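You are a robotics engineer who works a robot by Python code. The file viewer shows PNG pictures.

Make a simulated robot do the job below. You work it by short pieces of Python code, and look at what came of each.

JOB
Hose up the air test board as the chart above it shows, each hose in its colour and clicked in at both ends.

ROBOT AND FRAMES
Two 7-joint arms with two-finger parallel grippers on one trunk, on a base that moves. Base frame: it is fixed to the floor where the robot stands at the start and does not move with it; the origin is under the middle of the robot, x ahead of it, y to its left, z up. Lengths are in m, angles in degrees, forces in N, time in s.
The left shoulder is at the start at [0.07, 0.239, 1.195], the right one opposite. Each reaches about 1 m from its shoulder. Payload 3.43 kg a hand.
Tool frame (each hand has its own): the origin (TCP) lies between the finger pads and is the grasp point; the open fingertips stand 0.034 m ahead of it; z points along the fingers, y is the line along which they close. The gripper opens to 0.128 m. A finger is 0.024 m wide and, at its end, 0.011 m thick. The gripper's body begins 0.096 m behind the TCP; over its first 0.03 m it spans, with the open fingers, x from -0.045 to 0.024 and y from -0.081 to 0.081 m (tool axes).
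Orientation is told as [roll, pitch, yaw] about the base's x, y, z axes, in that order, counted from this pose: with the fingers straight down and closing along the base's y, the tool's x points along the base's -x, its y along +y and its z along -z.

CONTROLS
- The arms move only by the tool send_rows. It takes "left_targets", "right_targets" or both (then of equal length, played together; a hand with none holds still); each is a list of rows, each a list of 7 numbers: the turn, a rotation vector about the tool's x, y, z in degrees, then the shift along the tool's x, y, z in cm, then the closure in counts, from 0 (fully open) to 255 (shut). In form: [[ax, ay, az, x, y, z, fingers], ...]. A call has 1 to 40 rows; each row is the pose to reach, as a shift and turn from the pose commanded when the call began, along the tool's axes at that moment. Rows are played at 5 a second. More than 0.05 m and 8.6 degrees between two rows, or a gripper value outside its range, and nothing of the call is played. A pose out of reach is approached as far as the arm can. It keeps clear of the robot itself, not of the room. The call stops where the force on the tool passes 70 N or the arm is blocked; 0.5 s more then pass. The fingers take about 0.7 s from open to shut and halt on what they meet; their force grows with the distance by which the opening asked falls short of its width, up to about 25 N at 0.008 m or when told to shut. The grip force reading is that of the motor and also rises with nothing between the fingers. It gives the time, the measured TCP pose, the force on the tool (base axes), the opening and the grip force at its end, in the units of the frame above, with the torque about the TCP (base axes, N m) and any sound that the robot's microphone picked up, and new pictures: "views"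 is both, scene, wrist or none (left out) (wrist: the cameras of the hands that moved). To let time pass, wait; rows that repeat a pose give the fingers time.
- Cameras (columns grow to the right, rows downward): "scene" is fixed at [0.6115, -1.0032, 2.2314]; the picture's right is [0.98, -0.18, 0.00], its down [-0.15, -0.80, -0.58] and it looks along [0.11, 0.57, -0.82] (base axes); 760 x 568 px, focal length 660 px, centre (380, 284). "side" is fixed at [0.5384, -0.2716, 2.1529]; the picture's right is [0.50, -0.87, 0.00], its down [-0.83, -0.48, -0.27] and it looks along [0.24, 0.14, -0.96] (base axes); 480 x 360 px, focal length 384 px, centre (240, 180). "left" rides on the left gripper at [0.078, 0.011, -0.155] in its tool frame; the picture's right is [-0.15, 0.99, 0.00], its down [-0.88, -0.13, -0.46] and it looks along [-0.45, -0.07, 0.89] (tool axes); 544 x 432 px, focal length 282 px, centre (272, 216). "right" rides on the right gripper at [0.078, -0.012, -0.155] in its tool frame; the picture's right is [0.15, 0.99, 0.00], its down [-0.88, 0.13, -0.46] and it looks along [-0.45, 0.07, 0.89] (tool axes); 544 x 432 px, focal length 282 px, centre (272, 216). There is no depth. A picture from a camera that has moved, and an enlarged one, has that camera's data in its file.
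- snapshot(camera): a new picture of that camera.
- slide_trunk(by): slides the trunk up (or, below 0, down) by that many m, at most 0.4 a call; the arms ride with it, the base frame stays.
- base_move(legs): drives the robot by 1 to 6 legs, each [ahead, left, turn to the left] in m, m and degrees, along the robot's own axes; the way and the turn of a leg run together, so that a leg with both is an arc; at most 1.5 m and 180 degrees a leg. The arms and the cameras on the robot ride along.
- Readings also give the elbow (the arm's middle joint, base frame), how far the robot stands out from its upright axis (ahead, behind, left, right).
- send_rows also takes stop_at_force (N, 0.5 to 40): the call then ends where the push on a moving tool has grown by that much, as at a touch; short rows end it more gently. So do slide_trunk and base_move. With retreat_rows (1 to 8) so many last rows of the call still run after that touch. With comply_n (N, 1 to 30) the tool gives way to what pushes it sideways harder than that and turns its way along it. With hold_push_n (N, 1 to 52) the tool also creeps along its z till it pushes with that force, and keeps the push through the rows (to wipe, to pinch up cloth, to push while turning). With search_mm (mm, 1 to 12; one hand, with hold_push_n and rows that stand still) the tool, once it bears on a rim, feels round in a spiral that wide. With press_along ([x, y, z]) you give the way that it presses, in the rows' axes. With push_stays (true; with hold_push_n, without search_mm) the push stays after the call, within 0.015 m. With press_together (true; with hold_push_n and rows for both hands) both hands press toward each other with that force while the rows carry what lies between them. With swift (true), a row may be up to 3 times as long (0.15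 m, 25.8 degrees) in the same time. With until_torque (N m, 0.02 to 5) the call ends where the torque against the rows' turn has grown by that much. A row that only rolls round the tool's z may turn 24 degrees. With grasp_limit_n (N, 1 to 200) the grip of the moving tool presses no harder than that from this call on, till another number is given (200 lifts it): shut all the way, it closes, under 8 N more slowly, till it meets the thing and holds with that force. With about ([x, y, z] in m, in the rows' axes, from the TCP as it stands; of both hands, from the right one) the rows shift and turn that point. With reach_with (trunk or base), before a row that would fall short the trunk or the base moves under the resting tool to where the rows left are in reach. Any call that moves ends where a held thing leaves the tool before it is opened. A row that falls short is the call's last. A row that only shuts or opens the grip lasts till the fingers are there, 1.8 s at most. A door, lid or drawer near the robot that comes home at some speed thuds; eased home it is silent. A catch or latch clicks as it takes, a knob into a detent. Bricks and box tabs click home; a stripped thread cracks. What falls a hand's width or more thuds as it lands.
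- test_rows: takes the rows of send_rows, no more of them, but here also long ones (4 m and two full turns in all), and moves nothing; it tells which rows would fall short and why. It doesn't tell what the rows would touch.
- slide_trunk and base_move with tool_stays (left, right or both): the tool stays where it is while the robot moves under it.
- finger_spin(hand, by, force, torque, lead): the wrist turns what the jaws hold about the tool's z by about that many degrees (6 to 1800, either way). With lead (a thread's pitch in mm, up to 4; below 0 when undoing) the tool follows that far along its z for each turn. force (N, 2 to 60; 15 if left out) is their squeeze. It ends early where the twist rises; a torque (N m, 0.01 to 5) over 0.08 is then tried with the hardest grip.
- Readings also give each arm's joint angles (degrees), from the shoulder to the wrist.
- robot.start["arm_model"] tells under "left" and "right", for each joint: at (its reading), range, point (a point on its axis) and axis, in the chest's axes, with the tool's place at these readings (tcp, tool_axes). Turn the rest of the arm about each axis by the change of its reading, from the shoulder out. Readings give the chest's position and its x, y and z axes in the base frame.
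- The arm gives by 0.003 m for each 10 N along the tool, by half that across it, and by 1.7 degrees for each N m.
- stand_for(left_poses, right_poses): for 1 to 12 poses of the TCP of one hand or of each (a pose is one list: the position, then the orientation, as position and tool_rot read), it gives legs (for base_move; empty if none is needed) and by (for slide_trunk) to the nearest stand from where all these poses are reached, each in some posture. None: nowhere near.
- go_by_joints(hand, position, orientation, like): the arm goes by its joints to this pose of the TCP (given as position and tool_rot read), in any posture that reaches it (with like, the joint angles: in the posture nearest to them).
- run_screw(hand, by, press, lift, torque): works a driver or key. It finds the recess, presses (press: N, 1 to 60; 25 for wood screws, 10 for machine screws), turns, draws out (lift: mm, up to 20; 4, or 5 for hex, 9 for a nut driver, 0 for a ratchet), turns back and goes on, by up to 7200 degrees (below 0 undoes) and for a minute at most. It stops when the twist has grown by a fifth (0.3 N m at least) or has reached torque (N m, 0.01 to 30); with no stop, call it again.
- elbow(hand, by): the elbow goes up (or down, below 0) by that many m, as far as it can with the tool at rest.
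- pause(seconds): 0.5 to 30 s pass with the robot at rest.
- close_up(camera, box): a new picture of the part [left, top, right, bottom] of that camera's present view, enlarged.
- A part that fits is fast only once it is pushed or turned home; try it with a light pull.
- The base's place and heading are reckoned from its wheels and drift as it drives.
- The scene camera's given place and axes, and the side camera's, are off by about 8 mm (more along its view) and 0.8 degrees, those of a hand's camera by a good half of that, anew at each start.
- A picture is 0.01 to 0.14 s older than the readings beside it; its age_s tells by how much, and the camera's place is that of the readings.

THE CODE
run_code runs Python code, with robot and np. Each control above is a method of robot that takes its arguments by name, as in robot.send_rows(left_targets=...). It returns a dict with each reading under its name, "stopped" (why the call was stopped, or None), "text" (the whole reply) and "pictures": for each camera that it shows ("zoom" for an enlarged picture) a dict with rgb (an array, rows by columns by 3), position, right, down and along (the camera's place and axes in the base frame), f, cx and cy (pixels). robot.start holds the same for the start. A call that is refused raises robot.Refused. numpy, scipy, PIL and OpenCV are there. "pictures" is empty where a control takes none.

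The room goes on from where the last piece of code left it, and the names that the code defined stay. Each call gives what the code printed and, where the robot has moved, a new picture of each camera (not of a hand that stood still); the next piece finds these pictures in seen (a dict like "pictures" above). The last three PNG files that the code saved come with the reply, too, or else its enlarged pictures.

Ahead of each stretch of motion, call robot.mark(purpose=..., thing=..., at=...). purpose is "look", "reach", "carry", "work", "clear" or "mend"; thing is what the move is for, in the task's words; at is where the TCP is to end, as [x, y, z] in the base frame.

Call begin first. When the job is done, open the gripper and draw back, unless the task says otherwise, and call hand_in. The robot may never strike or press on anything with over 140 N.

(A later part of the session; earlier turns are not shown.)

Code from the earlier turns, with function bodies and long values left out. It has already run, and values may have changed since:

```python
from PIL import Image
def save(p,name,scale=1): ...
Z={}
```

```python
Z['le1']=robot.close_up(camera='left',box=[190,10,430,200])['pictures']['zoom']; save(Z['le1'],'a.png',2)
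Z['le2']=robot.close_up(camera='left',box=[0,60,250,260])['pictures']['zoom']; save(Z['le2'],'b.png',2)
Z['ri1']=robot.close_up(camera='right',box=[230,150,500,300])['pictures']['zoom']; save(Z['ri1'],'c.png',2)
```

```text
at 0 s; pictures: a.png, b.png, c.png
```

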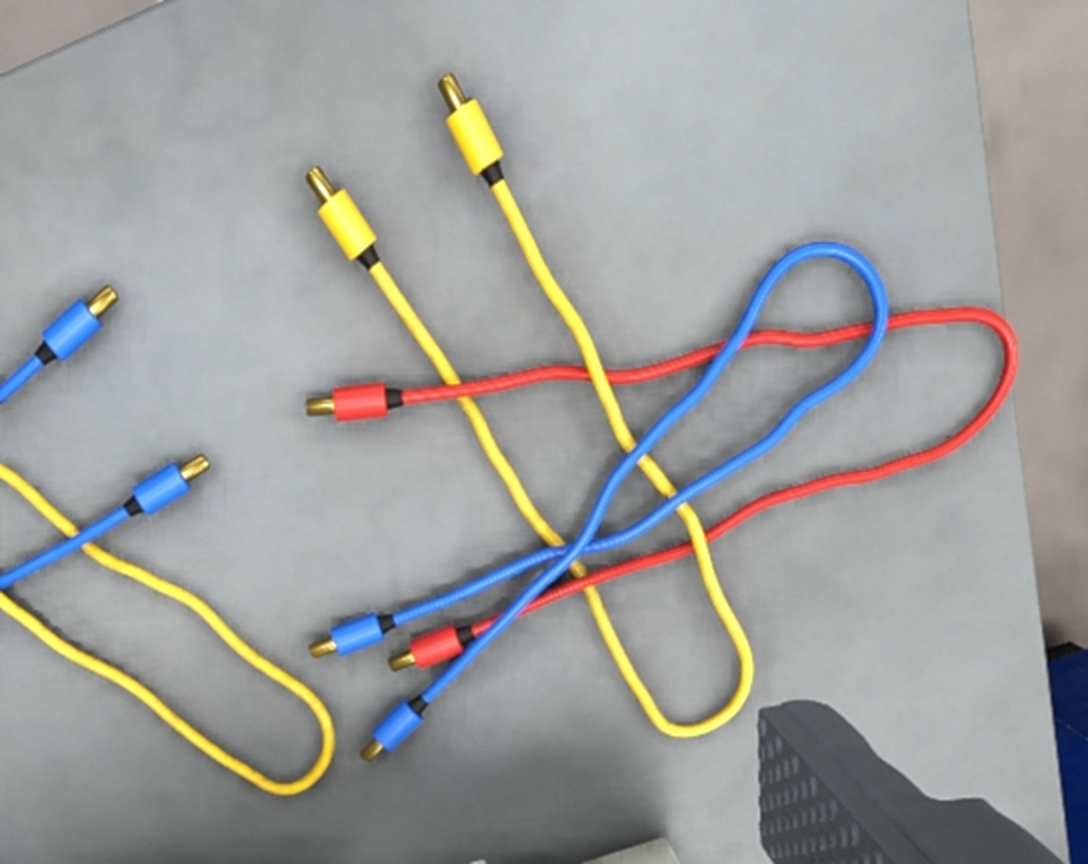

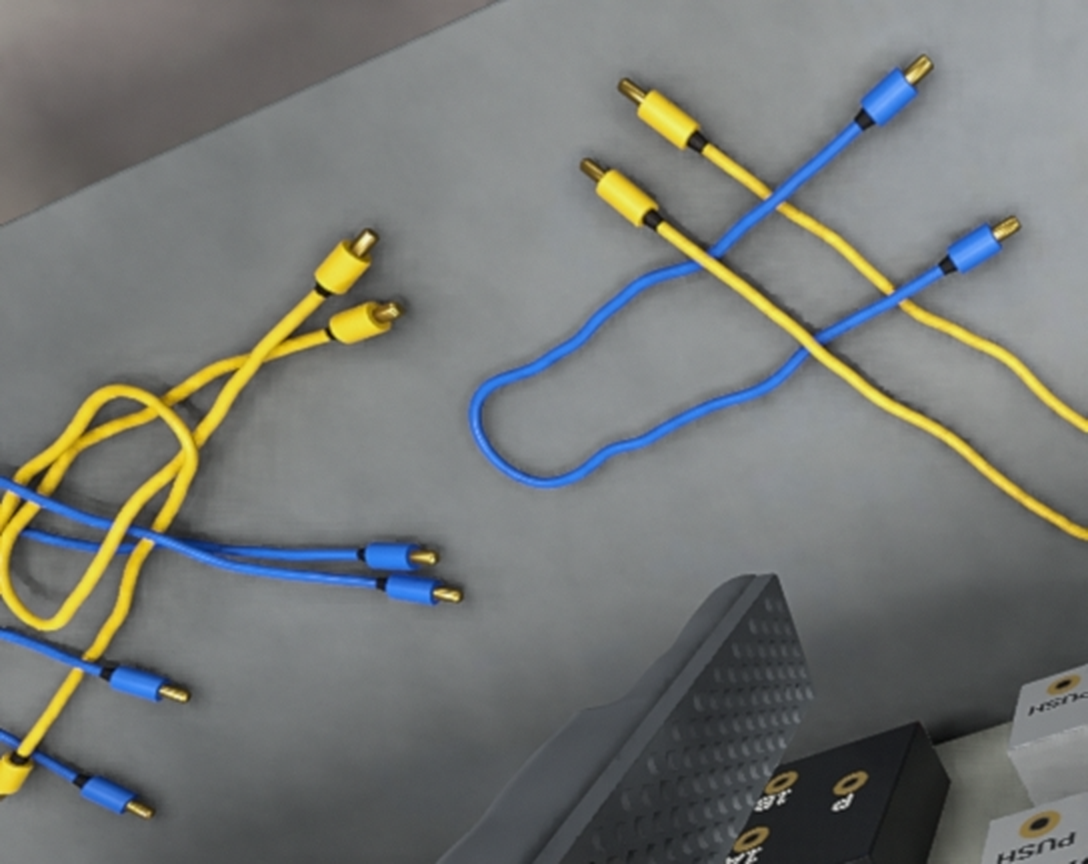

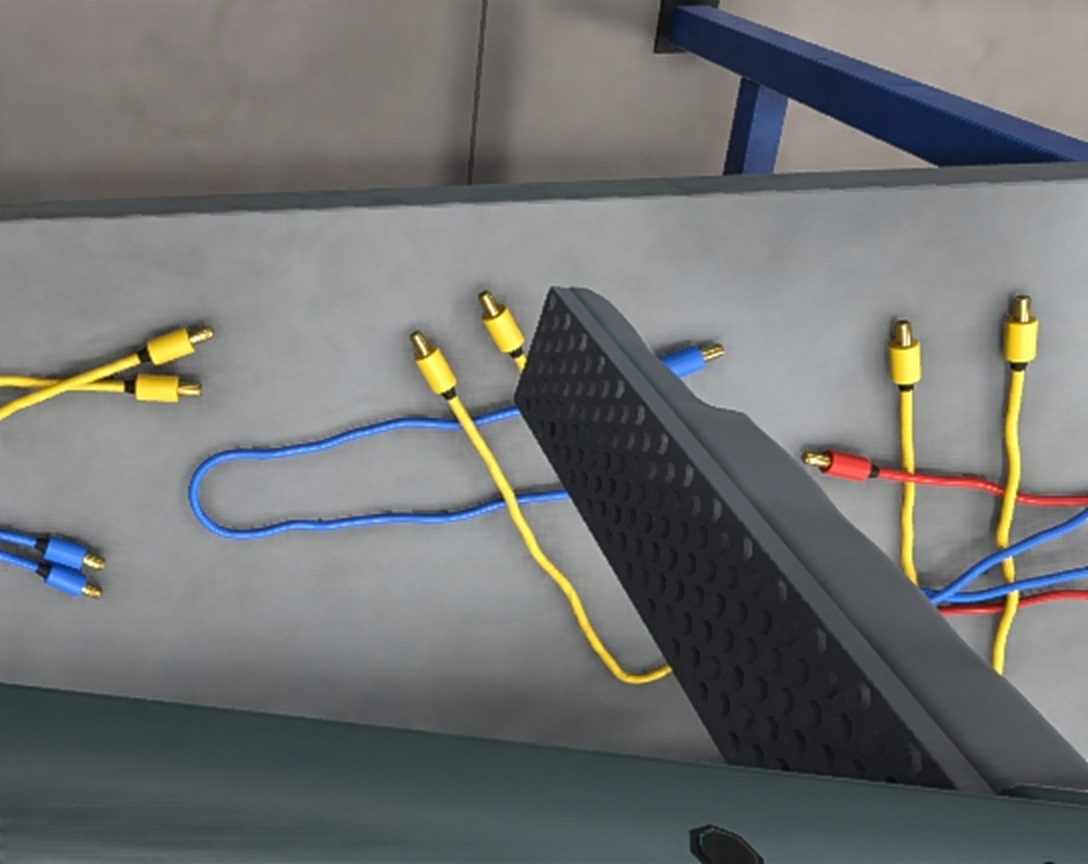

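```python
from scipy.spatial.transform import Rotation as Rot
from scipy.optimize import least_squares
import cv2
np.set_printoptions(precision=4,suppress=True,linewidth=160)
raw={
'sc1':(1.5,dict(Y1a=(177,567),Y1b=(254,676),Ra=(443,659),Rb=(744,580),B1a=(729,662),B1b=(852,620))),
'sc2':(1.5,dict(B2a=(331,275),B2b=(509,201),Y2a=(347,500),Y2b=(437,555))),
'sc3':(1.5,dict(Y3a=(257,89),Y3b=(302,87),B3a=(510,111),B3b=(543,104),B4a=(662,376),B4b=(807,459),Y4a=(683,651),Y4b=(784,548))),
'si1':(2,dict(Y1a=(341,585),Y1b=(467,602),Ra=(555,487),Rb=(651,275),B1a=(701,330),B1b=(733,238))),
'si2':(2,dict(B2a=(161,489),B2b=(199,339),Y2a=(340,605),Y2b=(429,585))),
'si3':(2,dict(Y3a=(75,328),Y3b=(102,291),B3a=(253,153),B3b=(266,122),B4a=(553,224),B4b=(692,177),Y4a=(772,386),Y4b=(747,250))),
'le1':(2,dict(Y1a=(473,136),Y1b=(346,225),Ra=(360,402),Rb=(435,647),B1a=(357,634),B1b=(398,725),B2a=(71,330),B2b=(160,489))),
'le2':(2,{**dict(Y2a=(667,118),Y2b=(626,196),Y3a=(342,267),Y3b=(357,322),B3a=(392,556),B3b=(411,589),B4a=(137,683),B4b=(106,795)),'P':(850,784),'1B':(780,783),'1A':(751,839)}),
'ri1':(2,dict(Y3a=(170,346),Y3b=(157,388),B3a=(66,553),B3b=(67,581),Y2b=(435,371),Y2a=(504,331),Ra=(849,466),Y1b=(905,366),Y1a=(1020,341))),
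'scV':(1.5,{'P':(301,301),'1A':(359,354),'1B':(347,438),'2A':(413,453),'2B':(401,536),'3A':(471,556),'3B':(456,638),'4A':(530,664),'4B':(512,743),'AIR':(447,249)}),
'scR':(1.5,dict(RPUSH=(412,241),RPULL=(557,498),EPUSH=(353,442),EPULL=(485,687))),
'scL':(1.5,dict(FPULL=(382,272),FPUSH=(487,458),LPULL=(372,524),LPUSH=(470,706))),
'siL':(2,dict(FPULL=(318,359),FPUSH=(615,454),LPULL=(388,530),LPUSH=(657,617))),
'siR':(2,dict(RPUSH=(256,344),RPULL=(571,445),EPUSH=(161,464),EPULL=(444,556))),
'siV':(1,{'P':(97.5,199),'1A':(159,206),'1B':(158,230),'2A':(221,226),'2B':(217,249),'3A':(284,245),'3B':(277,269),'4A':(347,266),'4B':(338,288),'AIR':(232,166)}),
'leL':(1.6,dict(LPUSH=(211,221),LPULL=(439,148),FPUSH=(179,407),FPULL=(457,323))),
}
CN={'sc':'scene','si':'side','le':'left','ri':'right'}
OBS=[]  # (cam, pic(meta), name, u, v, sigma px)
def meta(p): return {k:(np.array(v) if k in('position','right','down','along') else v) for k,v in p.items() if k!='rgb'}
for k,(s,d) in raw.items():
    for n,(u,v) in d.items():
        OBS.append((CN[k[:2]],meta(Z[k]),n,(u+.5)/s,(v+.5)/s,1.2/s if n[0] not in 'YB' and n not in('Ra','Rb') else 2/s))
CAL={c:np.zeros(6) for c in CN.values()}
def campose(cam,p,cal=None):
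    c=(CAL if cal is None else cal)[cam]
    R0=np.array([p['right'],p['down'],p['along']]).T
    U,_,Vt=np.linalg.svd(R0); R0=U@Vt
    return p['position']+R0@c[:3], R0@Rot.from_rotvec(c[3:]).as_matrix()
def proj(cam,p,X,cal=None):
    o,R=campose(cam,p,cal); q=(np.asarray(X)-o)@R
    return np.stack([p['f']*q[...,0]/q[...,2]+p['cx'],p['f']*q[...,1]/q[...,2]+p['cy']],-1)
def ray(cam,p,u,v,cal=None):
    o,R=campose(cam,p,cal); d=R@np.array([(u-p['cx'])/p['f'],(v-p['cy'])/p['f'],1]); return o,d/np.linalg.norm(d)
def tri(rs):
    A=sum(np.eye(3)-np.outer(d,d) for o,d in rs); b=sum((np.eye(3)-np.outer(d,d))@o for o,d in rs); return np.linalg.solve(A,b)
names=sorted({o[2] for o in OBS})
X0={n:tri([ray(o[0],o[1],o[3],o[4]) for o in OBS if o[2]==n]) for n in names}
cams=list(CAL)
flat=[n for n in names if (n[0] in 'YB' or n in('Ra','Rb')) and n not in('Y4a','Y4b')]
def res(x):
    cal={c:x[6*i:6*i+6] for i,c in enumerate(cams)}
    X=dict(zip(names,x[24:].reshape(-1,3))); r=[]
    for c,p,n,u,v,s in OBS: r+=list((proj(c,p,X[n],cal)-[u,v])/s)
    for c in cams:
        k=1 if c in('scene','side') else .55
        r+=list(cal[c][:3]/(np.array([.005,.005,.009])*k))+list(cal[c][3:]/(np.radians(.5)*k))
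    zs=np.array([X[n][2] for n in flat]); r+=list((zs-zs.mean())/.0007)
    return np.array(r)
s=least_squares(res,np.concatenate([np.zeros(24)]+[X0[n] for n in names]),x_scale=.001)
for i,c in enumerate(cams): CAL[c]=s.x[6*i:6*i+6]; print(c,CAL[c][:3],np.degrees(CAL[c][3:]))
X=dict(zip(names,s.x[24:].reshape(-1,3)))
cov=np.linalg.inv(s.jac.T@s.jac); sd=np.sqrt(np.diag(cov))[24:].reshape(-1,3)
for n,e in zip(names,sd): print(n,X[n],X0[n],e)
print(np.sqrt(np.mean(s.fun**2)),np.abs(s.fun).max())
```

```text
scene [ 0.0042 -0.0038  0.0047] [ 0.4563  0.3799 -0.5241]
side [-0.0019 -0.0005  0.002 ] [ 0.1433 -0.0906  0.2976]
left [ 0.0008 -0.0012 -0.001 ] [-0.2008 -0.2836  0.4218]
right [-0.0024 -0.0005 -0.0012] [ 0.0981 -0.2032 -0.2722]
1A [ 0.9369 -0.0781  0.9788] [ 0.9349 -0.0815  0.9667] [0.0036 0.0024 0.0045]
1B [ 0.9365 -0.0784  0.9256] [ 0.9345 -0.082   0.9123] [0.0037 0.0025 0.0048]
2A [ 0.9457 -0.1278  0.9801] [ 0.94   -0.1325  0.9651] [0.0036 0.0027 0.0048]
2B [ 0.9459 -0.1278  0.9263] [ 0.9399 -0.1328  0.9107] [0.0037 0.0027 0.0051]
3A [ 0.9556 -0.1768  0.98  ] [ 0.9501 -0.182   0.9656] [0.0037 0.0027 0.0048]
3B [ 0.9552 -0.1771  0.9263] [ 0.949  -0.1826  0.9111] [0.0038 0.0027 0.0051]
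4A [ 0.965  -0.2261  0.9795] [ 0.9594 -0.2319  0.9654] [0.0037 0.0027 0.0048]
4B [ 0.9642 -0.2265  0.9272] [ 0.9583 -0.2325  0.9126] [0.0038 0.0028 0.005 ]
AIR [ 0.9466 -0.1277  1.1002] [ 0.9416 -0.1318  1.0863] [0.0035 0.0025 0.0042]
B1a [0.7681 0.1626 0.8553] [0.7639 0.1622 0.837 ] [0.0033 0.0029 0.0052]
B1b [0.8185 0.1758 0.8552] [0.8151 0.1759 0.8363] [0.0035 0.003  0.0052]
B2a [0.61   0.056  0.8555] [0.6037 0.0526 0.8398] [0.0029 0.0025 0.0052]
B2b [0.6841 0.0806 0.8556] [0.6787 0.0779 0.8396] [0.0031 0.0026 0.0052]
B3a [ 0.7959 -0.2838  0.8555] [ 0.7934 -0.2869  0.8489] [0.0034 0.0027 0.0052]
B3b [ 0.8172 -0.2817  0.8555] [ 0.8149 -0.2848  0.8488] [0.0035 0.0027 0.0052]
B4a [ 0.8496 -0.4701  0.8555] [ 0.8474 -0.4778  0.8436] [0.0037 0.0032 0.0052]
B4b [ 0.9205 -0.5332  0.8552] [ 0.9193 -0.5413  0.8421] [0.0041 0.0035 0.0052]
EPULL [ 1.0007 -0.441   0.9283] [ 0.995  -0.449   0.9155] [0.004  0.0032 0.0049]
EPUSH [ 0.9831 -0.3466  0.9274] [ 0.9772 -0.3538  0.914 ] [0.0039 0.0029 0.0048]
FPULL [0.881  0.1839 1.0584] [0.8782 0.1831 1.0464] [0.0034 0.0027 0.0042]
FPUSH [0.8993 0.0899 1.0577] [0.8967 0.0881 1.0464] [0.0034 0.0025 0.0041]
LPULL [0.8807 0.1838 0.9285] [0.8779 0.1835 0.9131] [0.0036 0.0028 0.0049]
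LPUSH [0.8989 0.0898 0.9279] [0.8962 0.0881 0.9135] [0.0036 0.0026 0.0048]
P [ 0.9274 -0.0291  0.9522] [ 0.9251 -0.0321  0.9393] [0.0036 0.0025 0.0046]
RPULL [ 1.0013 -0.441   1.058 ] [ 0.9963 -0.4484  1.0464] [0.0038 0.0031 0.0042]
RPUSH [ 0.9836 -0.3465  1.0573] [ 0.9785 -0.3531  1.045 ] [0.0037 0.0028 0.0042]
Ra [0.6604 0.1821 0.8556] [0.6552 0.1782 0.855 ] [0.0031 0.0029 0.0052]
Rb [0.7804 0.2015 0.8557] [0.776  0.2011 0.8387] [0.0034 0.003  0.0052]
Y1a [0.5645 0.2463 0.8556] [0.5594 0.2416 0.8561] [0.003  0.0031 0.0052]
Y1b [0.5888 0.1867 0.8555] [0.5839 0.1826 0.8553] [0.003  0.0029 0.0052]
Y2a [ 0.6038 -0.0518  0.8554] [ 0.5997 -0.0547  0.8515] [0.0029 0.0023 0.0052]
Y2b [ 0.6345 -0.0839  0.8556] [ 0.6304 -0.087   0.8517] [0.0029 0.0023 0.0052]
Y3a [ 0.6432 -0.2396  0.8551] [ 0.6398 -0.2431  0.8483] [0.003  0.0025 0.0052]
Y3b [ 0.6708 -0.2436  0.8555] [ 0.6676 -0.2469  0.8494] [0.0031 0.0025 0.0052]
Y4a [ 0.8247 -0.6285  0.8621] [ 0.8166 -0.6385  0.8537] [0.0038 0.0038 0.006 ]
Y4b [ 0.8944 -0.5819  0.8577] [ 0.887  -0.5916  0.8475] [0.004  0.0037 0.006 ]
0.3997456589302761 1.5337084845281885
at 0 s; pictures: none, as the robot has not moved
```

```python
PORTS=['P','1A','1B','2A','2B','3A','3B','4A','4B','AIR','LPUSH','LPULL','FPUSH','FPULL','RPUSH','RPULL','EPUSH','EPULL']
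PP=np.array([X[n] for n in PORTS])
c=np.polyfit(PP[:,1],PP[:,0],1); byaw=-np.arctan(c[0]); print(np.degrees(byaw))
def Rz(a): return Rot.from_euler('z',a).as_matrix()
BO=np.array([np.polyval(c,X['2A'][1]),X['2A'][1],0]); BR=Rz(byaw)
for n in names: print(n,(X[n]-BO)@BR)
def ortho(cam,p,z=0.851,res=0.001,ur=(-.55,.12),vr=(-.85,.62)):
    # picture: up = toward board, left = +v
    vs=np.arange(vr[1],vr[0],-res); us=np.arange(ur[1],ur[0],-res)
    V,U=np.meshgrid(vs,us); W=np.stack([U,V,np.full_like(U,z)],-1)@BR.T+BO
    uv=proj(cam,p,W)-.5
    im=cv2.remap(p['rgb'].astype(np.uint8),uv[...,0].astype(np.float32),uv[...,1].astype(np.float32),cv2.INTER_CUBIC)
    h,w=p['rgb'].shape[:2]
    m=(uv[...,0]>1)&(uv[...,0]<w-2)&(uv[...,1]>1)&(uv[...,1]<h-2)
    return im,m
def grid(im,res,ur,vr,step=.1):
    im=im.copy()
    for u in np.arange(np.ceil(ur[0]/step)*step,ur[1],step):
        y=int(round((ur[1]-u)/res)); im[y:y+1,::4]=255; cv2.putText(im,'%.2f'%u,(2,y-2),0,.45,(255,255,255),1)
    for v in np.arange(np.ceil(vr[0]/step)*step,vr[1],step):
        x=int(round((vr[1]-v)/res)); im[::4,x:x+1]=255; cv2.putText(im,'%.2f'%v,(x+2,12),0,.45,(255,255,255),1)
    return im
im,m=ortho('side',robot.start['pictures']['side'])
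for k in ['si1','si2','si3']:
    a,m=ortho('side',Z[k]); im[m]=a[m]
Image.fromarray(grid(im,.001,(-.55,.12),(-.85,.62))).save('a.png')
p=robot.start['pictures']['scene']
def onz(cam,p,u,v,z):
    o,d=ray(cam,p,u,v); return o+d*(z-o[2])/d[2]
for uv in [(226,175),(362,567),(660,527)]: print('bench',onz('scene',p,*uv,.847),(onz('scene',p,*uv,.847)-BO)@BR)
for uv in [(218,385),(224,455),(168,345)]: print('base',onz('scene',p,*uv,.25))
Z['fing']=robot.close_up(camera='scene',box=[150,200,260,330])['pictures']['zoom']; save(Z['fing'],'b.png',1.3)
Z['fing2']=robot.close_up(camera='scene',box=[260,0,370,125])['pictures']['zoom']; save(Z['fing2'],'c.png',1.3)
```

```text
10.902714493518863
1A [0.0027 0.0501 0.9788]
1B [0.0022 0.0499 0.9256]
2A [ 0.0019 -0.0004  0.9801]
2B [ 0.0021 -0.0004  0.9263]
3A [ 0.0024 -0.0504  0.98  ]
3B [ 0.0019 -0.0506  0.9263]
4A [ 0.0023 -0.1006  0.9795]
4B [ 0.0014 -0.1008  0.9272]
AIR [ 0.0028 -0.0004  1.1002]
B1a [-0.1176  0.3184  0.8553]
B1b [-0.0656  0.3218  0.8552]
B2a [-0.2929  0.2436  0.8555]
B2b [-0.2156  0.2537  0.8556]
B3a [-0.1747 -0.1252  0.8555]
B3b [-0.1534 -0.1272  0.8555]
B4a [-0.1572 -0.3183  0.8555]
B4b [-0.0995 -0.3937  0.8552]
EPULL [-0.0033 -0.3183  0.9283]
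EPUSH [-0.0028 -0.2223  0.9274]
FPULL [-0.0027  0.3179  1.0584]
FPUSH [-0.0025  0.2222  1.0577]
LPULL [-0.003   0.3179  0.9285]
LPUSH [-0.0029  0.2222  0.9279]
P [0.0026 0.1    0.9522]
RPULL [-0.0028 -0.3184  1.058 ]
RPUSH [-0.0023 -0.2223  1.0573]
Ra [-0.2196  0.3579  0.8556]
Rb [-0.0981  0.3543  0.8557]
Y1a [-0.3017  0.4391  0.8556]
Y1b [-0.2891  0.376   0.8555]
Y2a [-0.3194  0.1389  0.8554]
Y2b [-0.2954  0.1016  0.8556]
Y3a [-0.3163 -0.0529  0.8551]
Y3b [-0.29   -0.0621  0.8555]
Y4a [-0.2116 -0.4691  0.8621]
Y4b [-0.1343 -0.4366  0.8577]
bench [0.4386 0.4329 0.847 ] [-0.39    0.6461  0.847 ]
bench [ 0.651  -0.6964  0.847 ] [-0.395 -0.503  0.847]
bench [ 1.2641 -0.7291  0.847 ] [ 0.2008 -0.651   0.847 ]
base [0.2899 0.0787 0.25  ]
base [ 0.2985 -0.1673  0.25  ]
base [0.127  0.2628 0.25  ]
at 0 s; pictures: a.png, b.png, c.png
```

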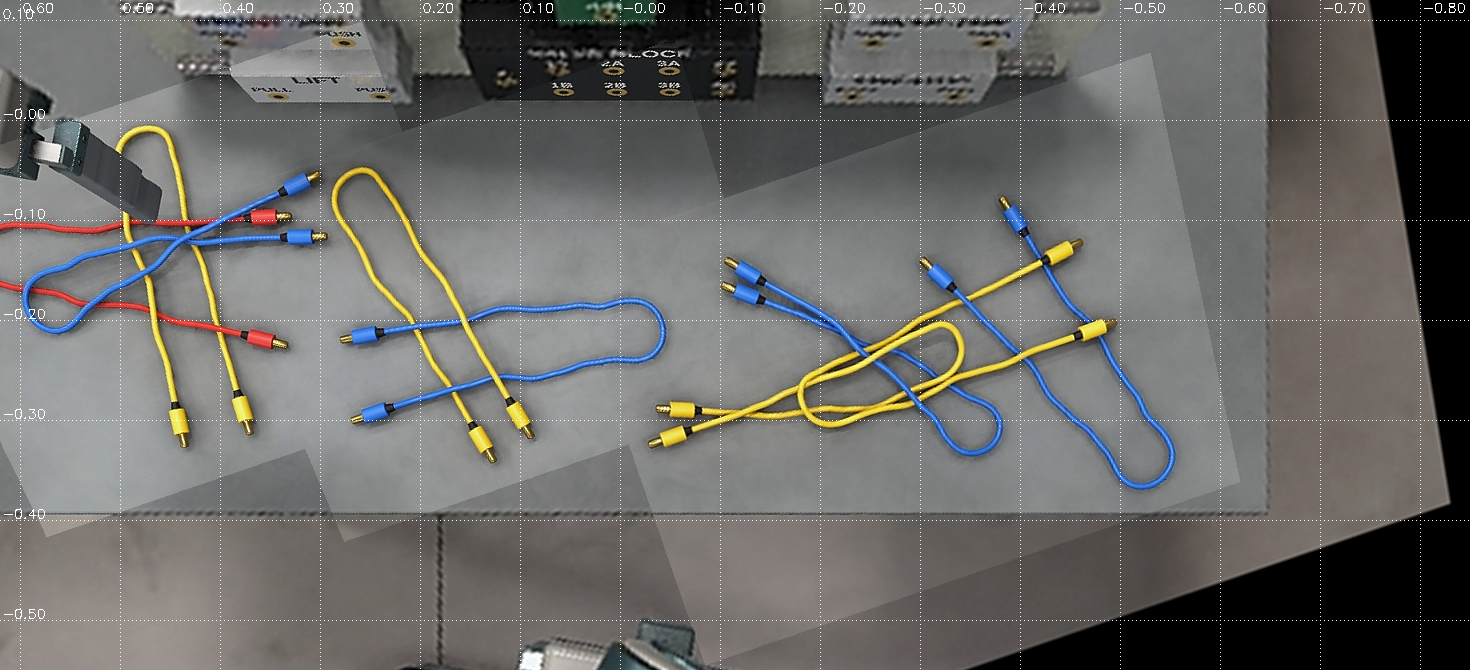

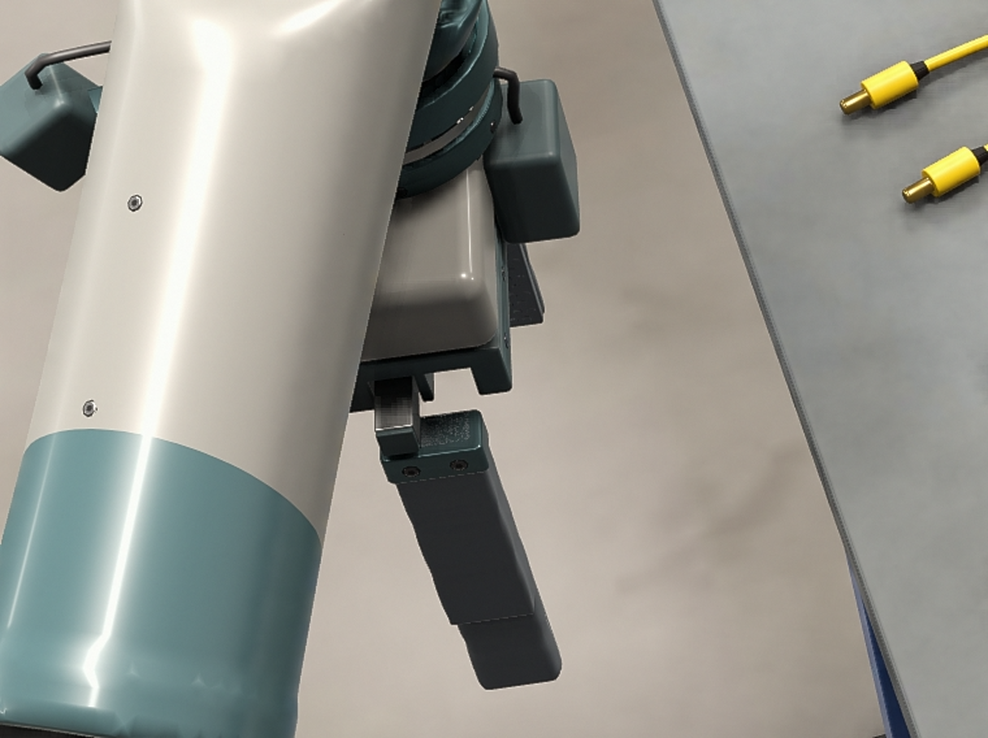

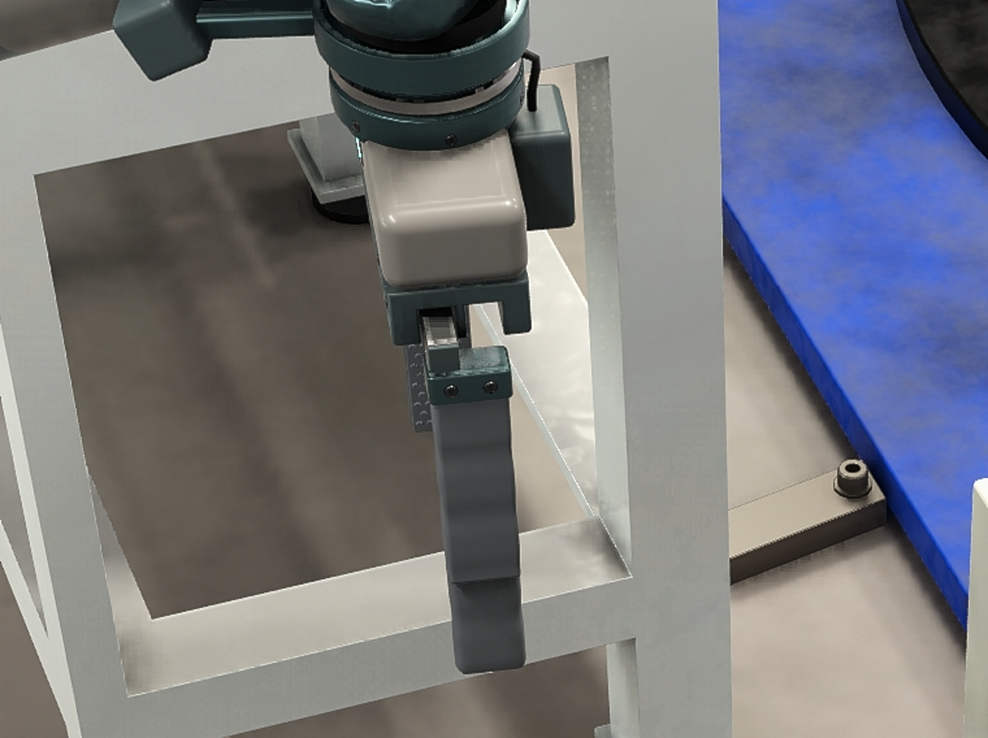

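```python
AM=robot.start['arm_model']
def fk(h,q):
    m=AM[h]; R=np.eye(3); t=np.zeros(3); pts=[];axs=[]
    for i in range(7):
        a=np.array(m['axis'][i]); a=a/np.linalg.norm(a); p=np.array(m['point'][i])
        pw=R@p+t; aw=R@a; pts.append(pw); axs.append(aw)
        Ri=Rot.from_rotvec(aw*np.radians(q[i]-m['at'][i])).as_matrix()
        R=Ri@R; t=Ri@(t-pw)+pw
    T=np.array(m['tool_axes']).T
    return R@np.array(m['tcp'])+t,R@T,np.array(pts),np.array(axs)
def ik(h,p,R,q0,it=60,wl=0.0):
    q=np.array(q0,float); rg=np.array(AM[h]['range'])
    for _ in range(it):
        pp,RR,pts,axs=fk(h,q)
        e=np.concatenate([p-pp,.3*Rot.from_matrix(R@RR.T).as_rotvec()])
        J=np.concatenate([np.cross(axs,pp-pts).T,.3*axs.T])
        Jp=J.T@np.linalg.inv(J@J.T+1e-4*np.eye(6))
        dq=Jp@e
        if wl:
            x=(q-rg.mean(1))/(np.diff(rg)[:,0]/2); dq+=(np.eye(7)-Jp@J)@(-wl*x**5)
        dq*=min(1,.3/(np.abs(dq).max()+1e-9))
        q=np.clip(q+np.degrees(dq),rg[:,0],rg[:,1])
        if np.linalg.norm(e)<2e-4 and not wl: break
    return q,np.linalg.norm(e)
def Rtool(head,th=30):
    t=np.radians(th); R=np.array([[-np.cos(t),0,-np.sin(t)],[0,1,0],[np.sin(t),0,-np.cos(t)]]).T
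    return Rz(np.radians(head))@R
def simpath(h,q,poses,n=14):
    out=[]
    for (p0,h0,t0),(p1,h1,t1) in zip(poses[:-1],poses[1:]):
        worst=0
        for s_ in np.linspace(0,1,n+1)[1:]:
            q,e=ik(h,np.array(p0)*(1-s_)+np.array(p1)*s_,Rtool(h0+(h1-h0)*s_,t0+(t1-t0)*s_),q,it=8,wl=.1); worst=max(worst,e)
        out.append((q.round(),round(worst,3),fk(h,q)[2][3].round(2)))
    return out
U0=-.77; ZC=1.194+.12
def ch(u,v,z): return np.array([u-U0,v,z-ZC])
for h,plugs,port in [('left',[('Y2b',-150),('Y2b',210),('B1b',-65),('B1a',-90),('Y1a',187),('Y1a',-173),('B2a',108),('Ra',-103)],(0,.05,.926)),('right',[('Y2b',-150),('Y3a',110),('Y3a',-250),('Y4a',-67),('B3a',68),('B4b',30)],(0,-.1,.926))]:
    m=AM[h]
    for n,hd in plugs:
        b=(X[n]-BO)@BR
        ps=[(m['tcp'],0,0),(ch(port[0]-.15,port[1]+(.15 if h=='left' else -.15),1.05),0,30),(ch(b[0],b[1],.88),hd,30),(ch(port[0]-.03,port[1],port[2]+.03),0,30)]
        o=simpath(h,m['at'],ps); print(h,n,hd); [print('    ',*a) for a in o]
```

```text
left Y2b -150
     [  92.   44. -104.  121. -125.   74.  -96.] 0.0 [0.4  0.51 0.01]
     [  56.   32.  -75.   94.  -86.   89. -172.] 0.526 [ 0.39  0.44 -0.2 ]
     [  81.   18. -101.   86. -128.   67. -101.] 0.466 [ 0.48  0.34 -0.07]
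left Y2b 210
     [  92.   44. -104.  121. -125.   74.  -96.] 0.0 [0.4  0.51 0.01]
     [  74.   32. -102.   96.  -75.   70.   87.] 0.0 [ 0.43  0.44 -0.11]
     [  88.   16. -112.   86. -123.   61.  -96.] 0.0 [ 0.48  0.33 -0.03]
left B1b -65
     [  92.   44. -104.  121. -125.   74.  -96.] 0.0 [0.4  0.51 0.01]
     [  61.   47.  -76.   72.  -83.   55. -172.] 0.305 [ 0.34  0.53 -0.14]
     [  82.   18. -102.   86. -127.   67. -101.] 0.252 [ 0.48  0.34 -0.06]
left B1a -90
     [  92.   44. -104.  121. -125.   74.  -96.] 0.0 [0.4  0.51 0.01]
     [  54.   47.  -64.   72.  -82.   72. -172.] 0.436 [ 0.33  0.53 -0.17]
     [  81.   18. -101.   86. -128.   68. -101.] 0.382 [ 0.48  0.34 -0.07]
left Y1a 187
     [  92.   44. -104.  121. -125.   74.  -96.] 0.0 [0.4  0.51 0.01]
     [  75.   57. -104.   86.  -79.   88.   34.] 0.0 [ 0.31  0.58 -0.07]
     [  87.   17. -110.   86. -123.   62.  -96.] 0.0 [ 0.48  0.33 -0.03]
left Y1a -173
     [  92.   44. -104.  121. -125.   74.  -96.] 0.0 [0.4  0.51 0.01]
     [  51.   51.  -64.   81.  -94.  112. -172.] 0.804 [ 0.3   0.56 -0.17]
     [  78.   19.  -96.   86. -130.   71. -104.] 0.724 [ 0.47  0.35 -0.09]
left B2a 108
     [  92.   44. -104.  121. -125.   74.  -96.] 0.0 [0.4  0.51 0.01]
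     [  81.   29. -116.  106. -102.   93.   10.] 0.0 [ 0.45  0.42 -0.07]
     [  86.   17. -109.   86. -124.   63.  -97.] 0.0 [ 0.48  0.33 -0.04]
left Ra -103
     [  92.   44. -104.  121. -125.   74.  -96.] 0.0 [0.4  0.51 0.01]
     [  47.   57.  -61.   86.  -80.   76. -172.] 0.488 [ 0.27  0.58 -0.16]
     [  80.   18. -100.   86. -128.   68. -102.] 0.429 [ 0.48  0.34 -0.07]
right Y2b -150
     [  90.   51. -100.  121. -125.   73. -103.] 0.0 [ 0.36 -0.55 -0.  ]
     [  75.  -10. -108.   63.  -75.   92.   42.] 0.0 [ 0.47 -0.14 -0.11]
     [  88.   23. -111.   89. -124.   60.  -98.] 0.0 [ 0.47 -0.37 -0.03]
right Y3a 110
     [  90.   51. -100.  121. -125.   73. -103.] 0.0 [ 0.36 -0.55 -0.  ]
     [ 106.   10. -147.  113. -147.   -8. -145.] 0.127 [ 0.48 -0.3   0.09]
     [  82.   24. -102.   89. -128.   65. -103.] 0.107 [ 0.46 -0.38 -0.06]
right Y3a -250
     [  90.   51. -100.  121. -125.   73. -103.] 0.0 [ 0.36 -0.55 -0.  ]
     [  70.   37. -101.  111.  -94.   50.  139.] 0.0 [ 0.4  -0.47 -0.13]
     [  88.   22. -113.   89. -124.   59.  -97.] 0.0 [ 0.47 -0.37 -0.02]
right Y4a -67
     [  90.   51. -100.  121. -125.   73. -103.] 0.0 [ 0.36 -0.55 -0.  ]
     [  70.   58. -100.  106. -135.   84.  -54.] 0.0 [ 0.3  -0.59 -0.09]
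     [  83.   24. -103.   89. -127.   64. -102.] 0.0 [ 0.47 -0.38 -0.06]
right B3a 68
     [  90.   51. -100.  121. -125.   73. -103.] 0.0 [ 0.36 -0.55 -0.  ]
     [  88.   37. -126.  102. -101.   24. -172.] 0.034 [ 0.42 -0.47 -0.03]
     [  81.   24. -101.   89. -128.   66. -103.] 0.0 [ 0.46 -0.39 -0.06]
right B4b 30
     [  90.   51. -100.  121. -125.   73. -103.] 0.0 [ 0.36 -0.55 -0.  ]
     [  76.   59. -106.   89. -101.   32. -172.] 0.011 [ 0.3  -0.59 -0.07]
     [  81.   24. -100.   89. -128.   66. -104.] 0.0 [ 0.46 -0.39 -0.07]
at 0 s; pictures: none, as the robot has not moved
```

```python
for U0,ZC in [(-.77,1.194),(-.77,1.29)]:
  print('=====',U0,ZC)
  for h,plugs,port in [('left',[('Y2b',-150),('Y2a',-155),('B1b',-65),('B1a',-90),('Y1a',-173),('B2a',105),('B2b',98),('Ra',-103)],(0,.05,.926)),('right',[('Y3a',110),('Y3b',90),('Y4a',-67),('B3a',68),('B4b',30)],(0,-.1,.926))]:
    q0=[88,30,-104,90,55,-62,84]
    p0=ch(port[0]-.03,port[1],port[2]+.03)
    q0,e=ik(h,p0,Rtool(0,30),q0,it=80,wl=.1); print(h,q0.round(),e,fk(h,q0)[2][3])
    for n,hd in plugs:
        b=(X[n]-BO)@BR
        o=simpath(h,q0,[(p0,0,30),(ch(b[0],b[1],.88),hd,30)]); print('   ',n,hd,*o[0])
    for n in PORTS:
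        b=(X[n]-BO)@BR
        if (h=='left' and b[1]>-.06) or (h=='right' and b[1]<.01):
          if n in('AIR','FPULL','LPULL','3B','RPULL','EPULL','2B'):
            o=simpath(h,q0,[(p0,0,30),(ch(b[0]-.03,b[1],b[2]+.03),0,30)]); print('   ',n,*o[0])
```

```text
===== -0.77 1.194
left [ 88.  20. -92.  90.  59. -78.  74.] 6.2740270988467604e-06 [ 0.4787  0.3556 -0.0149]
    Y2b -150 [ 74.  35. -85. 104. 106. -85. -84.] 0.0 [ 0.42  0.46 -0.1 ]
    Y2a -155 [ 74.  40. -86. 108. 107. -87. -88.] 0.0 [ 0.4   0.49 -0.09]
    B1b -65 [ 70.  52. -74.  81.  97. -65. -42.] 0.0 [ 0.34  0.56 -0.09]
    B1a -90 [ 69.  52. -73.  80. 105. -75. -67.] 0.0 [ 0.34  0.56 -0.09]
    Y1a -173 [  78.   62.  -90.   94.  103. -103. -140.] 0.0 [ 0.29  0.6  -0.05]
    B2a 105 [  91.   32. -110.  116.   87. -102.  172.] 0.089 [ 0.44  0.44 -0.  ]
    B2b 98 [  91.   31. -110.  104.   82. -101.  172.] 0.0 [ 0.45  0.43 -0.  ]
    Ra -103 [ 67.  64. -75.  94. 109. -78. -78.] 0.0 [ 0.27  0.61 -0.08]
    2B [ 87.  14. -91.  85.  59. -79.  75.] 0.0 [ 0.49  0.31 -0.02]
    3B [ 87.   7. -91.  80.  59. -80.  76.] 0.0 [ 0.49  0.26 -0.02]
    AIR [105.  13. -91.  81.  76. -83.  70.] 0.0 [0.48 0.3  0.11]
    LPULL [ 83.  49. -85.  97.  63. -71.  51.] 0.0 [ 0.37  0.54 -0.03]
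    FPULL [ 97.  48. -86.  95.  74. -79.  48.] 0.0 [0.37 0.54 0.04]
right [ 87.  26. -92.  94.  59. -77.  72.] 5.793189007218139e-06 [ 0.4634 -0.3984 -0.0174]
    Y3a 110 [ 72.  40. -85. 119.  91. -65. -35.] 0.0 [ 0.4  -0.49 -0.1 ]
    Y3b 90 [ 72.  43. -86. 122.  81. -61. -12.] 0.0 [ 0.39 -0.51 -0.1 ]
    Y4a -67 [ 79.  63. -94. 114.  54. -95. 121.] 0.0 [ 0.29 -0.6  -0.04]
    B3a 68 [ 72.  46. -83. 110.  79. -59.  -5.] 0.0 [ 0.37 -0.52 -0.09]
    B4b 30 [ 69.  64. -79.  97.  78. -54.   4.] 0.0 [ 0.27 -0.61 -0.07]
    2B [ 87.  14. -91.  86.  58. -79.  75.] 0.0 [ 0.49 -0.31 -0.02]
    3B [ 87.  20. -90.  90.  58. -79.  73.] 0.0 [ 0.48 -0.36 -0.02]
    AIR [104.  13. -91.  82.  76. -84.  70.] 0.0 [ 0.48 -0.3   0.11]
    RPULL [ 97.  49. -85.  95.  74. -79.  47.] 0.0 [ 0.37 -0.54  0.04]
    EPULL [ 82.  49. -84.  97.  63. -71.  51.] 0.0 [ 0.37 -0.54 -0.03]
===== -0.77 1.29
left [ 77.  19. -90.  87.  49. -75.  74.] 5.79701830543169e-06 [ 0.4699  0.3497 -0.0932]
    Y2b -150 [ 66.  33. -87.  98.  99. -81. -89.] 0.0 [ 0.41  0.45 -0.15]
    Y2a -155 [ 66.  38. -88. 102.  99. -82. -94.] 0.0 [ 0.39  0.48 -0.14]
    B1b -65 [ 61.  48. -73.  74.  96. -59. -48.] 0.0 [ 0.34  0.54 -0.14]
    B1a -90 [ 61.  49. -73.  74. 102. -70. -74.] 0.0 [ 0.34  0.54 -0.14]
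    Y1a -173 [  67.   59.  -89.   88.   97.  -96. -144.] 0.0 [ 0.3   0.59 -0.09]
    B2a 105 [  63.   33.  -87.  109.   66. -115.  172.] 0.052 [ 0.4   0.45 -0.17]
    B2b 98 [  72.   31.  -97.   98.   66. -106.  168.] 0.0 [ 0.43  0.43 -0.12]
    Ra -103 [ 58.  60. -75.  88. 106. -71. -84.] 0.0 [ 0.27  0.6  -0.12]
    2B [ 75.  13. -87.  82.  47. -78.  73.] 0.0 [ 0.48  0.3  -0.11]
    3B [ 75.   6. -88.  77.  47. -78.  74.] 0.0 [ 0.48  0.25 -0.11]
    AIR [ 94.  13. -89.  85.  65. -83.  73.] 0.0 [0.49 0.31 0.03]
    LPULL [ 71.  48. -81.  94.  54. -66.  51.] 0.0 [ 0.36  0.54 -0.1 ]
    FPULL [ 85.  49. -82.  97.  65. -74.  50.] 0.0 [ 0.37  0.54 -0.02]
right [ 76.  25. -89.  91.  49. -74.  71.] 5.202920559170681e-06 [ 0.4553 -0.3921 -0.0928]
    Y3a 110 [ 63.  38. -88. 113.  84. -61. -40.] 0.0 [ 0.38 -0.48 -0.16]
    Y3b 90 [ 62.  41. -88. 116.  73. -55. -17.] 0.0 [ 0.37 -0.5  -0.16]
    Y4a -67 [ 61.  59. -84. 108.  43. -91. 120.] 0.0 [ 0.28 -0.59 -0.12]
    B3a 68 [ 62.  43. -84. 104.  72. -53.  -9.] 0.0 [ 0.36 -0.51 -0.15]
    B4b 30 [ 59.  60. -78.  91.  74. -46.   2.] 0.0 [ 0.28 -0.6  -0.11]
    2B [ 75.  13. -87.  82.  47. -78.  73.] 0.0 [ 0.48 -0.3  -0.11]
    3B [ 74.  19. -86.  87.  47. -77.  71.] 0.0 [ 0.47 -0.35 -0.11]
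    AIR [ 94.  14. -89.  85.  65. -83.  73.] 0.0 [ 0.49 -0.31  0.03]
    RPULL [ 84.  49. -81.  97.  65. -75.  49.] 0.0 [ 0.37 -0.54 -0.02]
    EPULL [ 70.  48. -80.  94.  54. -66.  51.] 0.0 [ 0.36 -0.53 -0.1 ]
at 0 s; pictures: none, as the robot has not moved
```

```python
U0,ZC=-.77,1.194
Z['t1']=robot.close_up(camera='scene',box=[325,375,451,469])['pictures']['zoom']; save(Z['t1'],'a.png',1.5)
Z['t2']=robot.close_up(camera='scene',box=[385,440,511,534])['pictures']['zoom']; save(Z['t2'],'b.png',1.5)
def jpath(h,q0,q1):
    P=np.array([fk(h,np.array(q0)*(1-s)+np.array(q1)*s)[0] for s in np.linspace(0,1,41)])
    d=P[-1]-P[0]; t=np.clip((P-P[0])@d/(d@d),0,1); dev=np.linalg.norm(P-P[0]-t[:,None]*d,axis=1)
    return dev.max().round(3),P.max(0).round(2),P.min(0).round(2)
qL,e=ik('left',ch(-.28,.11,1.03),Rtool(-150,30),[85,35,-85,104,106,-90,-84],it=60,wl=.05); print(qL,e,jpath('left',AM['left']['at'],qL))
for hd,th,pp in [(0,40,(-.28,-.42,1.12)),(-60,30,(-.2,-.45,1.1)),(20,45,(-.25,-.42,1.15))]:
    qR,e=ik('right',ch(*pp),Rtool(hd,th),[90,50,-90,110,70,-85,60],it=60,wl=.05); print(qR,e,jpath('right',AM['right']['at'],qR))
```

```text
[ 90.2497  35.8035 -84.4847 102.7488 121.4006 -91.3485 -81.1095] 7.475024160406883e-06 (np.float64(0.273), array([0.84, 0.18, 0.27]), array([ 0.49, -0.07, -0.17]))
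[ 97.6747  86.3906 -76.1616 138.1922  74.9951 -79.4206  52.9749] 1.3047734399999924e-05 (np.float64(0.214), array([ 0.59, -0.11,  0.28]), array([ 0.38, -0.42, -0.07]))
[ 111.4355   61.1677 -100.2955  115.087    74.8023 -104.5713  108.8236] 1.1470607757614517e-05 (np.float64(0.297), array([ 0.73, -0.06,  0.29]), array([ 0.42, -0.45, -0.09]))
[ 96.3484  88.7608 -74.0829 128.3021  87.7694 -65.4377  22.9359] 5.006285708103283e-06 (np.float64(0.218), array([ 0.61, -0.13,  0.31]), array([ 0.37, -0.42, -0.04]))
at 0 s; pictures: a.png, b.png
```

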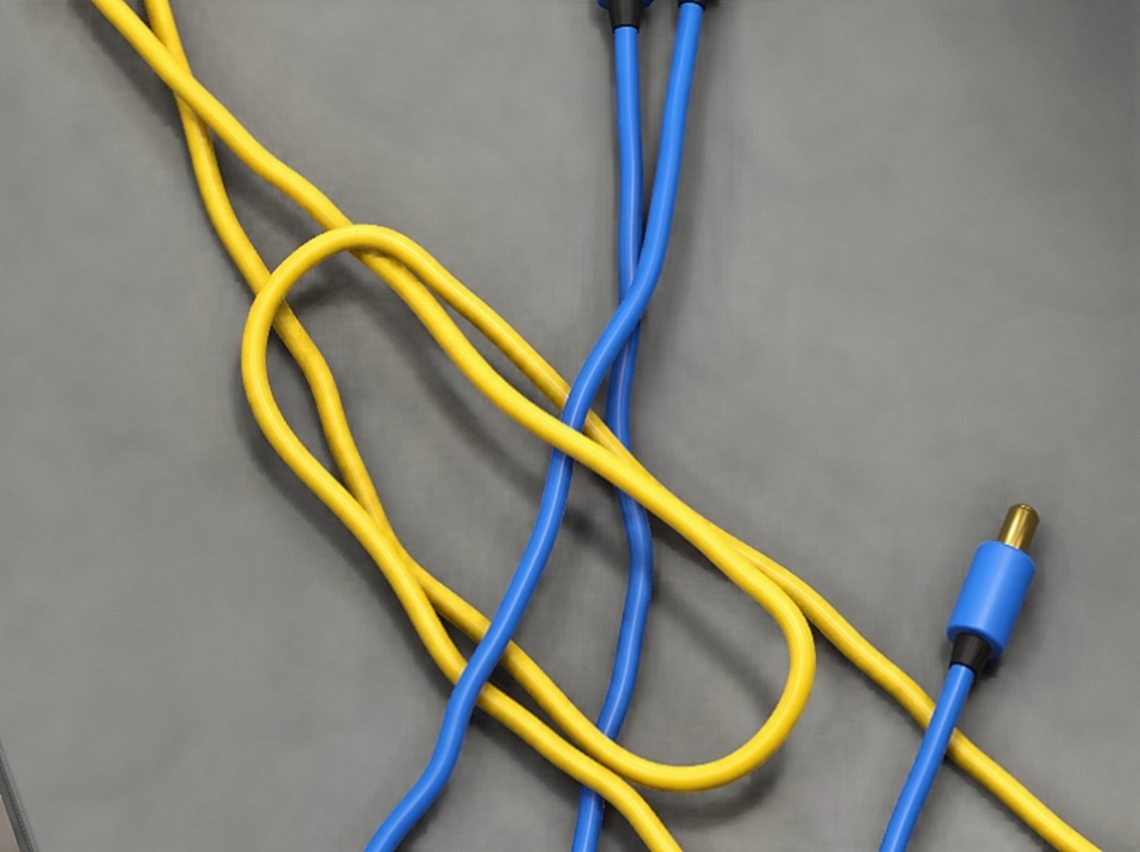

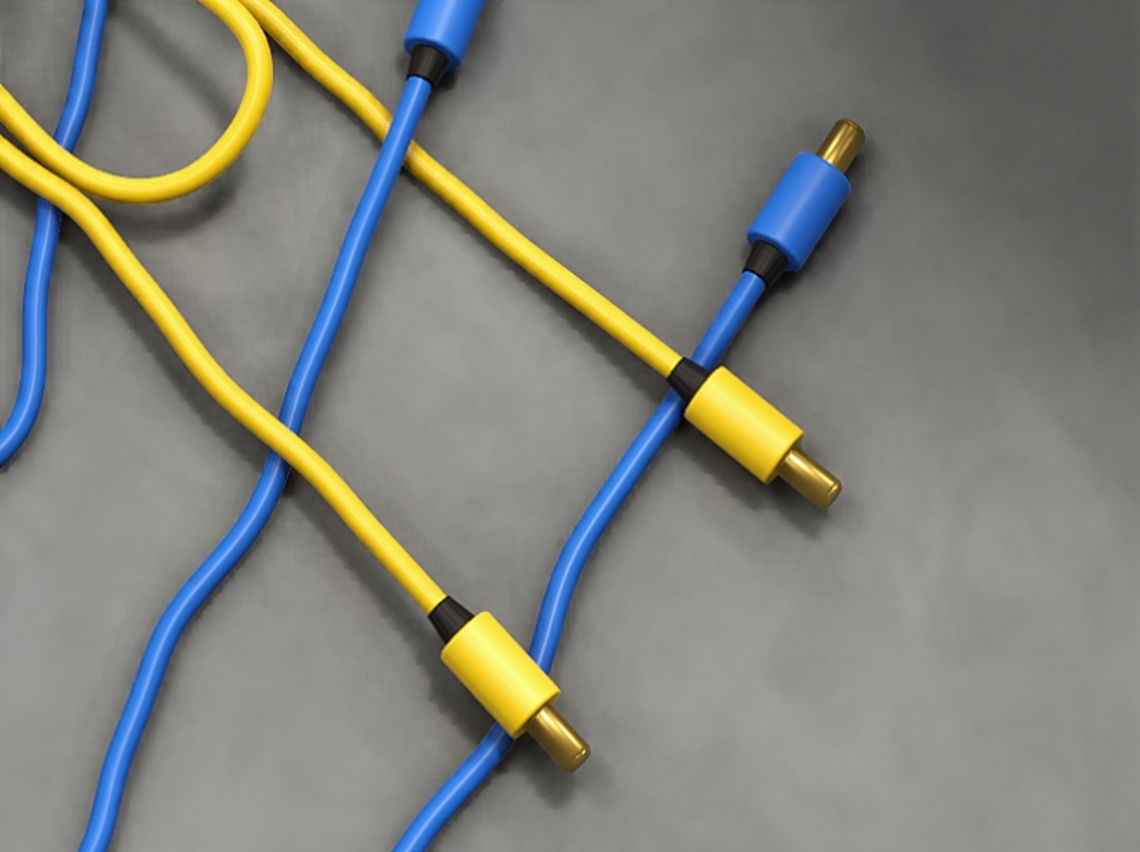

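```python
R0=np.diag([-1.,1,-1])
def rpy2R(a): return Rot.from_euler('xyz',a,degrees=True).as_matrix()@R0
def R2rpy(R): return Rot.from_matrix(R@R0).as_euler('xyz',degrees=True)
LAST=dict(robot.start)
def brief(r,h=None):
    for k in ['stopped','time_s']: print(k,r.get(k),end='; ')
    print()
    for hh in ([h] if h else ['left','right']):
        print(hh,*[(k,r.get(hh+'_'+k)) for k in ['position','tool_rot','contact_force','moment','width','grip_force','joint angles','elbow']])
tgt=ch(-.28,.11,1.03)+np.array(robot.start['chest position'])
robot.mark(purpose='reach',thing='yellow hose plug',at=tgt.tolist())
try:
    r=robot.go_by_joints(hand='left',position=tgt.tolist(),orientation=[0,-30,-150],like=qL.tolist()); LAST=r; print(r['text'])
except robot.Refused as e: print('refused',e)
```

```text
time_s: 6.9
left_position: [0.4941, 0.111, 1.0293]
left_tool_rot: [0.2, -29.9, -150.0]
left_contact_force: [0.6, -0.1, -0.3]
left_moment: [0.0, -0.02, -0.02]
left_width: 0.1279
left_grip_force: 0.0
left_joint angles: [89.1, 36.2, -81.8, 103.7, 120.7, -92.7, -79.7]
left_elbow: [0.4344, 0.4656, 1.1902]
right_position: [0.4486, -0.268, 1.2993]
right_tool_rot: [-0.1, 0.1, 0.0]
right_contact_force: [0.1, -0.3, 0.5]
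right_moment: [0.02, -0.02, 0.0]
right_width: 0.1283
right_grip_force: 0.0
right_joint angles: [124.9, 48.2, -79.0, 107.9, -53.4, 115.4, -109.4]
right_elbow: [0.3186, -0.5385, 1.3727]
trunk travel left (down, up): [-0.675, 0.265]
robot x, y, heading: [-0.0024, 0.0027, -0.1]
stands out: [0.66, 0.299, 0.539, 0.615]
chest position: [0.0045, -0.0009, 1.1917]
chest axes: [[1.0, 0.0, -0.0039], [0.0, 1.0, 0.0004], [0.0039, -0.0004, 1.0]]
at 7 s; pictures: scene, left, side
```

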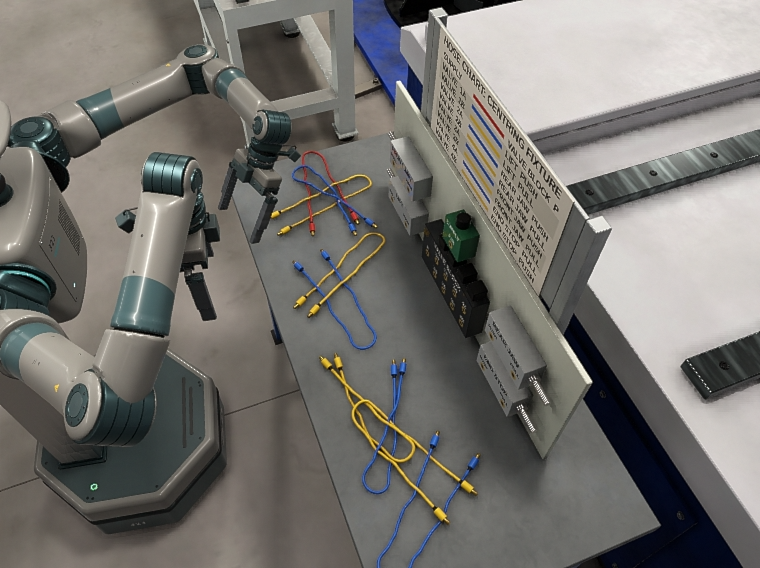

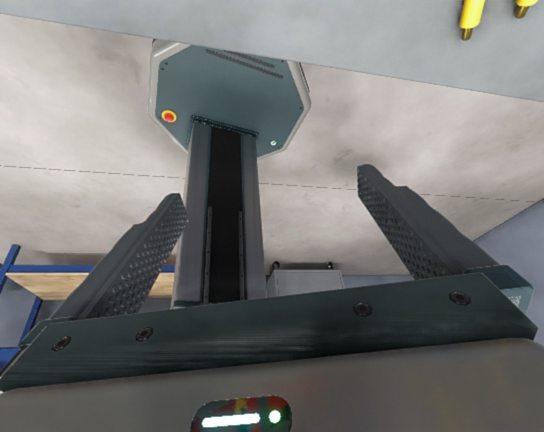

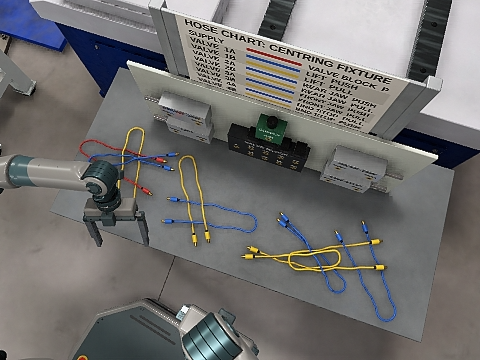

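```python
qR,e=ik('right',ch(-.22,-.45,1.10),Rtool(0,30),[90,50,-90,110,70,-85,60],it=60,wl=.05); print(qR,e)
tgt=ch(-.22,-.45,1.10)+np.array(robot.start['chest position'])
robot.mark(purpose='reach',thing='right-hand hoses',at=tgt.tolist())
try:
    r=robot.go_by_joints(hand='right',position=tgt.tolist(),orientation=[0,-30,0],like=qR.tolist()); LAST=r; brief(r)
    w=byaw-np.radians(r['robot x, y, heading'][2]); goal=BO+BR@np.array([U0,0,0])
    d=goal[:2]-np.array(r['robot x, y, heading'][:2])
    V=np.array([[np.sin(w)/w,-(1-np.cos(w))/w],[(1-np.cos(w))/w,np.sin(w)/w]])
    a=np.linalg.solve(V,d); print(goal,a,np.degrees(w))
    robot.mark(purpose='reach',thing='yellow hose plug',at=(BO+BR@np.array([-.28,.11,1.03])).tolist())
    r=robot.base_move(legs=[[float(a[0]),float(a[1]),float(np.degrees(w))]]); LAST=r; print(r['text'])
except robot.Refused as e: print('refused',e)
```

```text
[ 97.4455  79.0385 -79.8208 121.6209  80.2605 -82.1934  42.8875] 4.8868287182659986e-06
stopped None; time_s 13.6; 
left ('position', [0.494, 0.1101, 1.0299]) ('tool_rot', [0.1, -29.9, -149.9]) ('contact_force', [0.1, -0.6, 0.0]) ('moment', [0.01, -0.01, 0.03]) ('width', 0.1279) ('grip_force', 0.1) ('joint angles', [88.2, 36.0, -80.5, 103.6, 120.2, -93.5, -79.2]) ('elbow', [0.4345, 0.4648, 1.1874])
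right ('position', [0.5564, -0.4504, 1.1006]) ('tool_rot', [-0.1, -30.1, -0.1]) ('contact_force', [-0.7, -0.4, -0.4]) ('moment', [0.0, 0.02, -0.02]) ('width', 0.1283) ('grip_force', 0.0) ('joint angles', [97.0, 79.1, -78.0, 122.4, 80.3, -83.2, 43.5]) ('elbow', [0.1804, -0.6535, 1.2155])
[ 0.1877 -0.2734  0.    ] [ 0.163  -0.2935] 11.002714493518862
time_s: 16.5
left_position: [0.6522, -0.0752, 1.0308]
left_tool_rot: [0.1, -30.0, -138.8]
left_contact_force: [0.2, 0.5, -0.6]
left_moment: [0.02, -0.02, 0.03]
left_width: 0.1279
left_grip_force: 0.1
left_joint angles: [88.2, 36.0, -80.5, 103.6, 120.2, -93.5, -79.2]
left_elbow: [0.5249, 0.2614, 1.1865]
right_position: [0.8189, -0.6124, 1.1005]
right_tool_rot: [-0.1, -30.1, 11.1]
right_contact_force: [0.2, -0.1, 0.7]
right_moment: [-0.03, 0.03, -0.01]
right_width: 0.1283
right_grip_force: 0.0
right_joint angles: [97.0, 79.1, -78.0, 122.5, 80.3, -83.3, 43.5]
right_elbow: [0.4905, -0.8867, 1.2148]
trunk travel left (down, up): [-0.673, 0.267]
robot x, y, heading: [0.1866, -0.2806, 11.0]
stands out: [0.66, 0.299, 0.539, 0.731]
chest position: [0.1925, -0.2791, 1.192]
chest axes: [[0.9812, 0.1928, -0.0034], [-0.1928, 0.9812, 0.0008], [0.0035, -0.0001, 1.0]]
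at 16 s; pictures: scene, right, left, side
```

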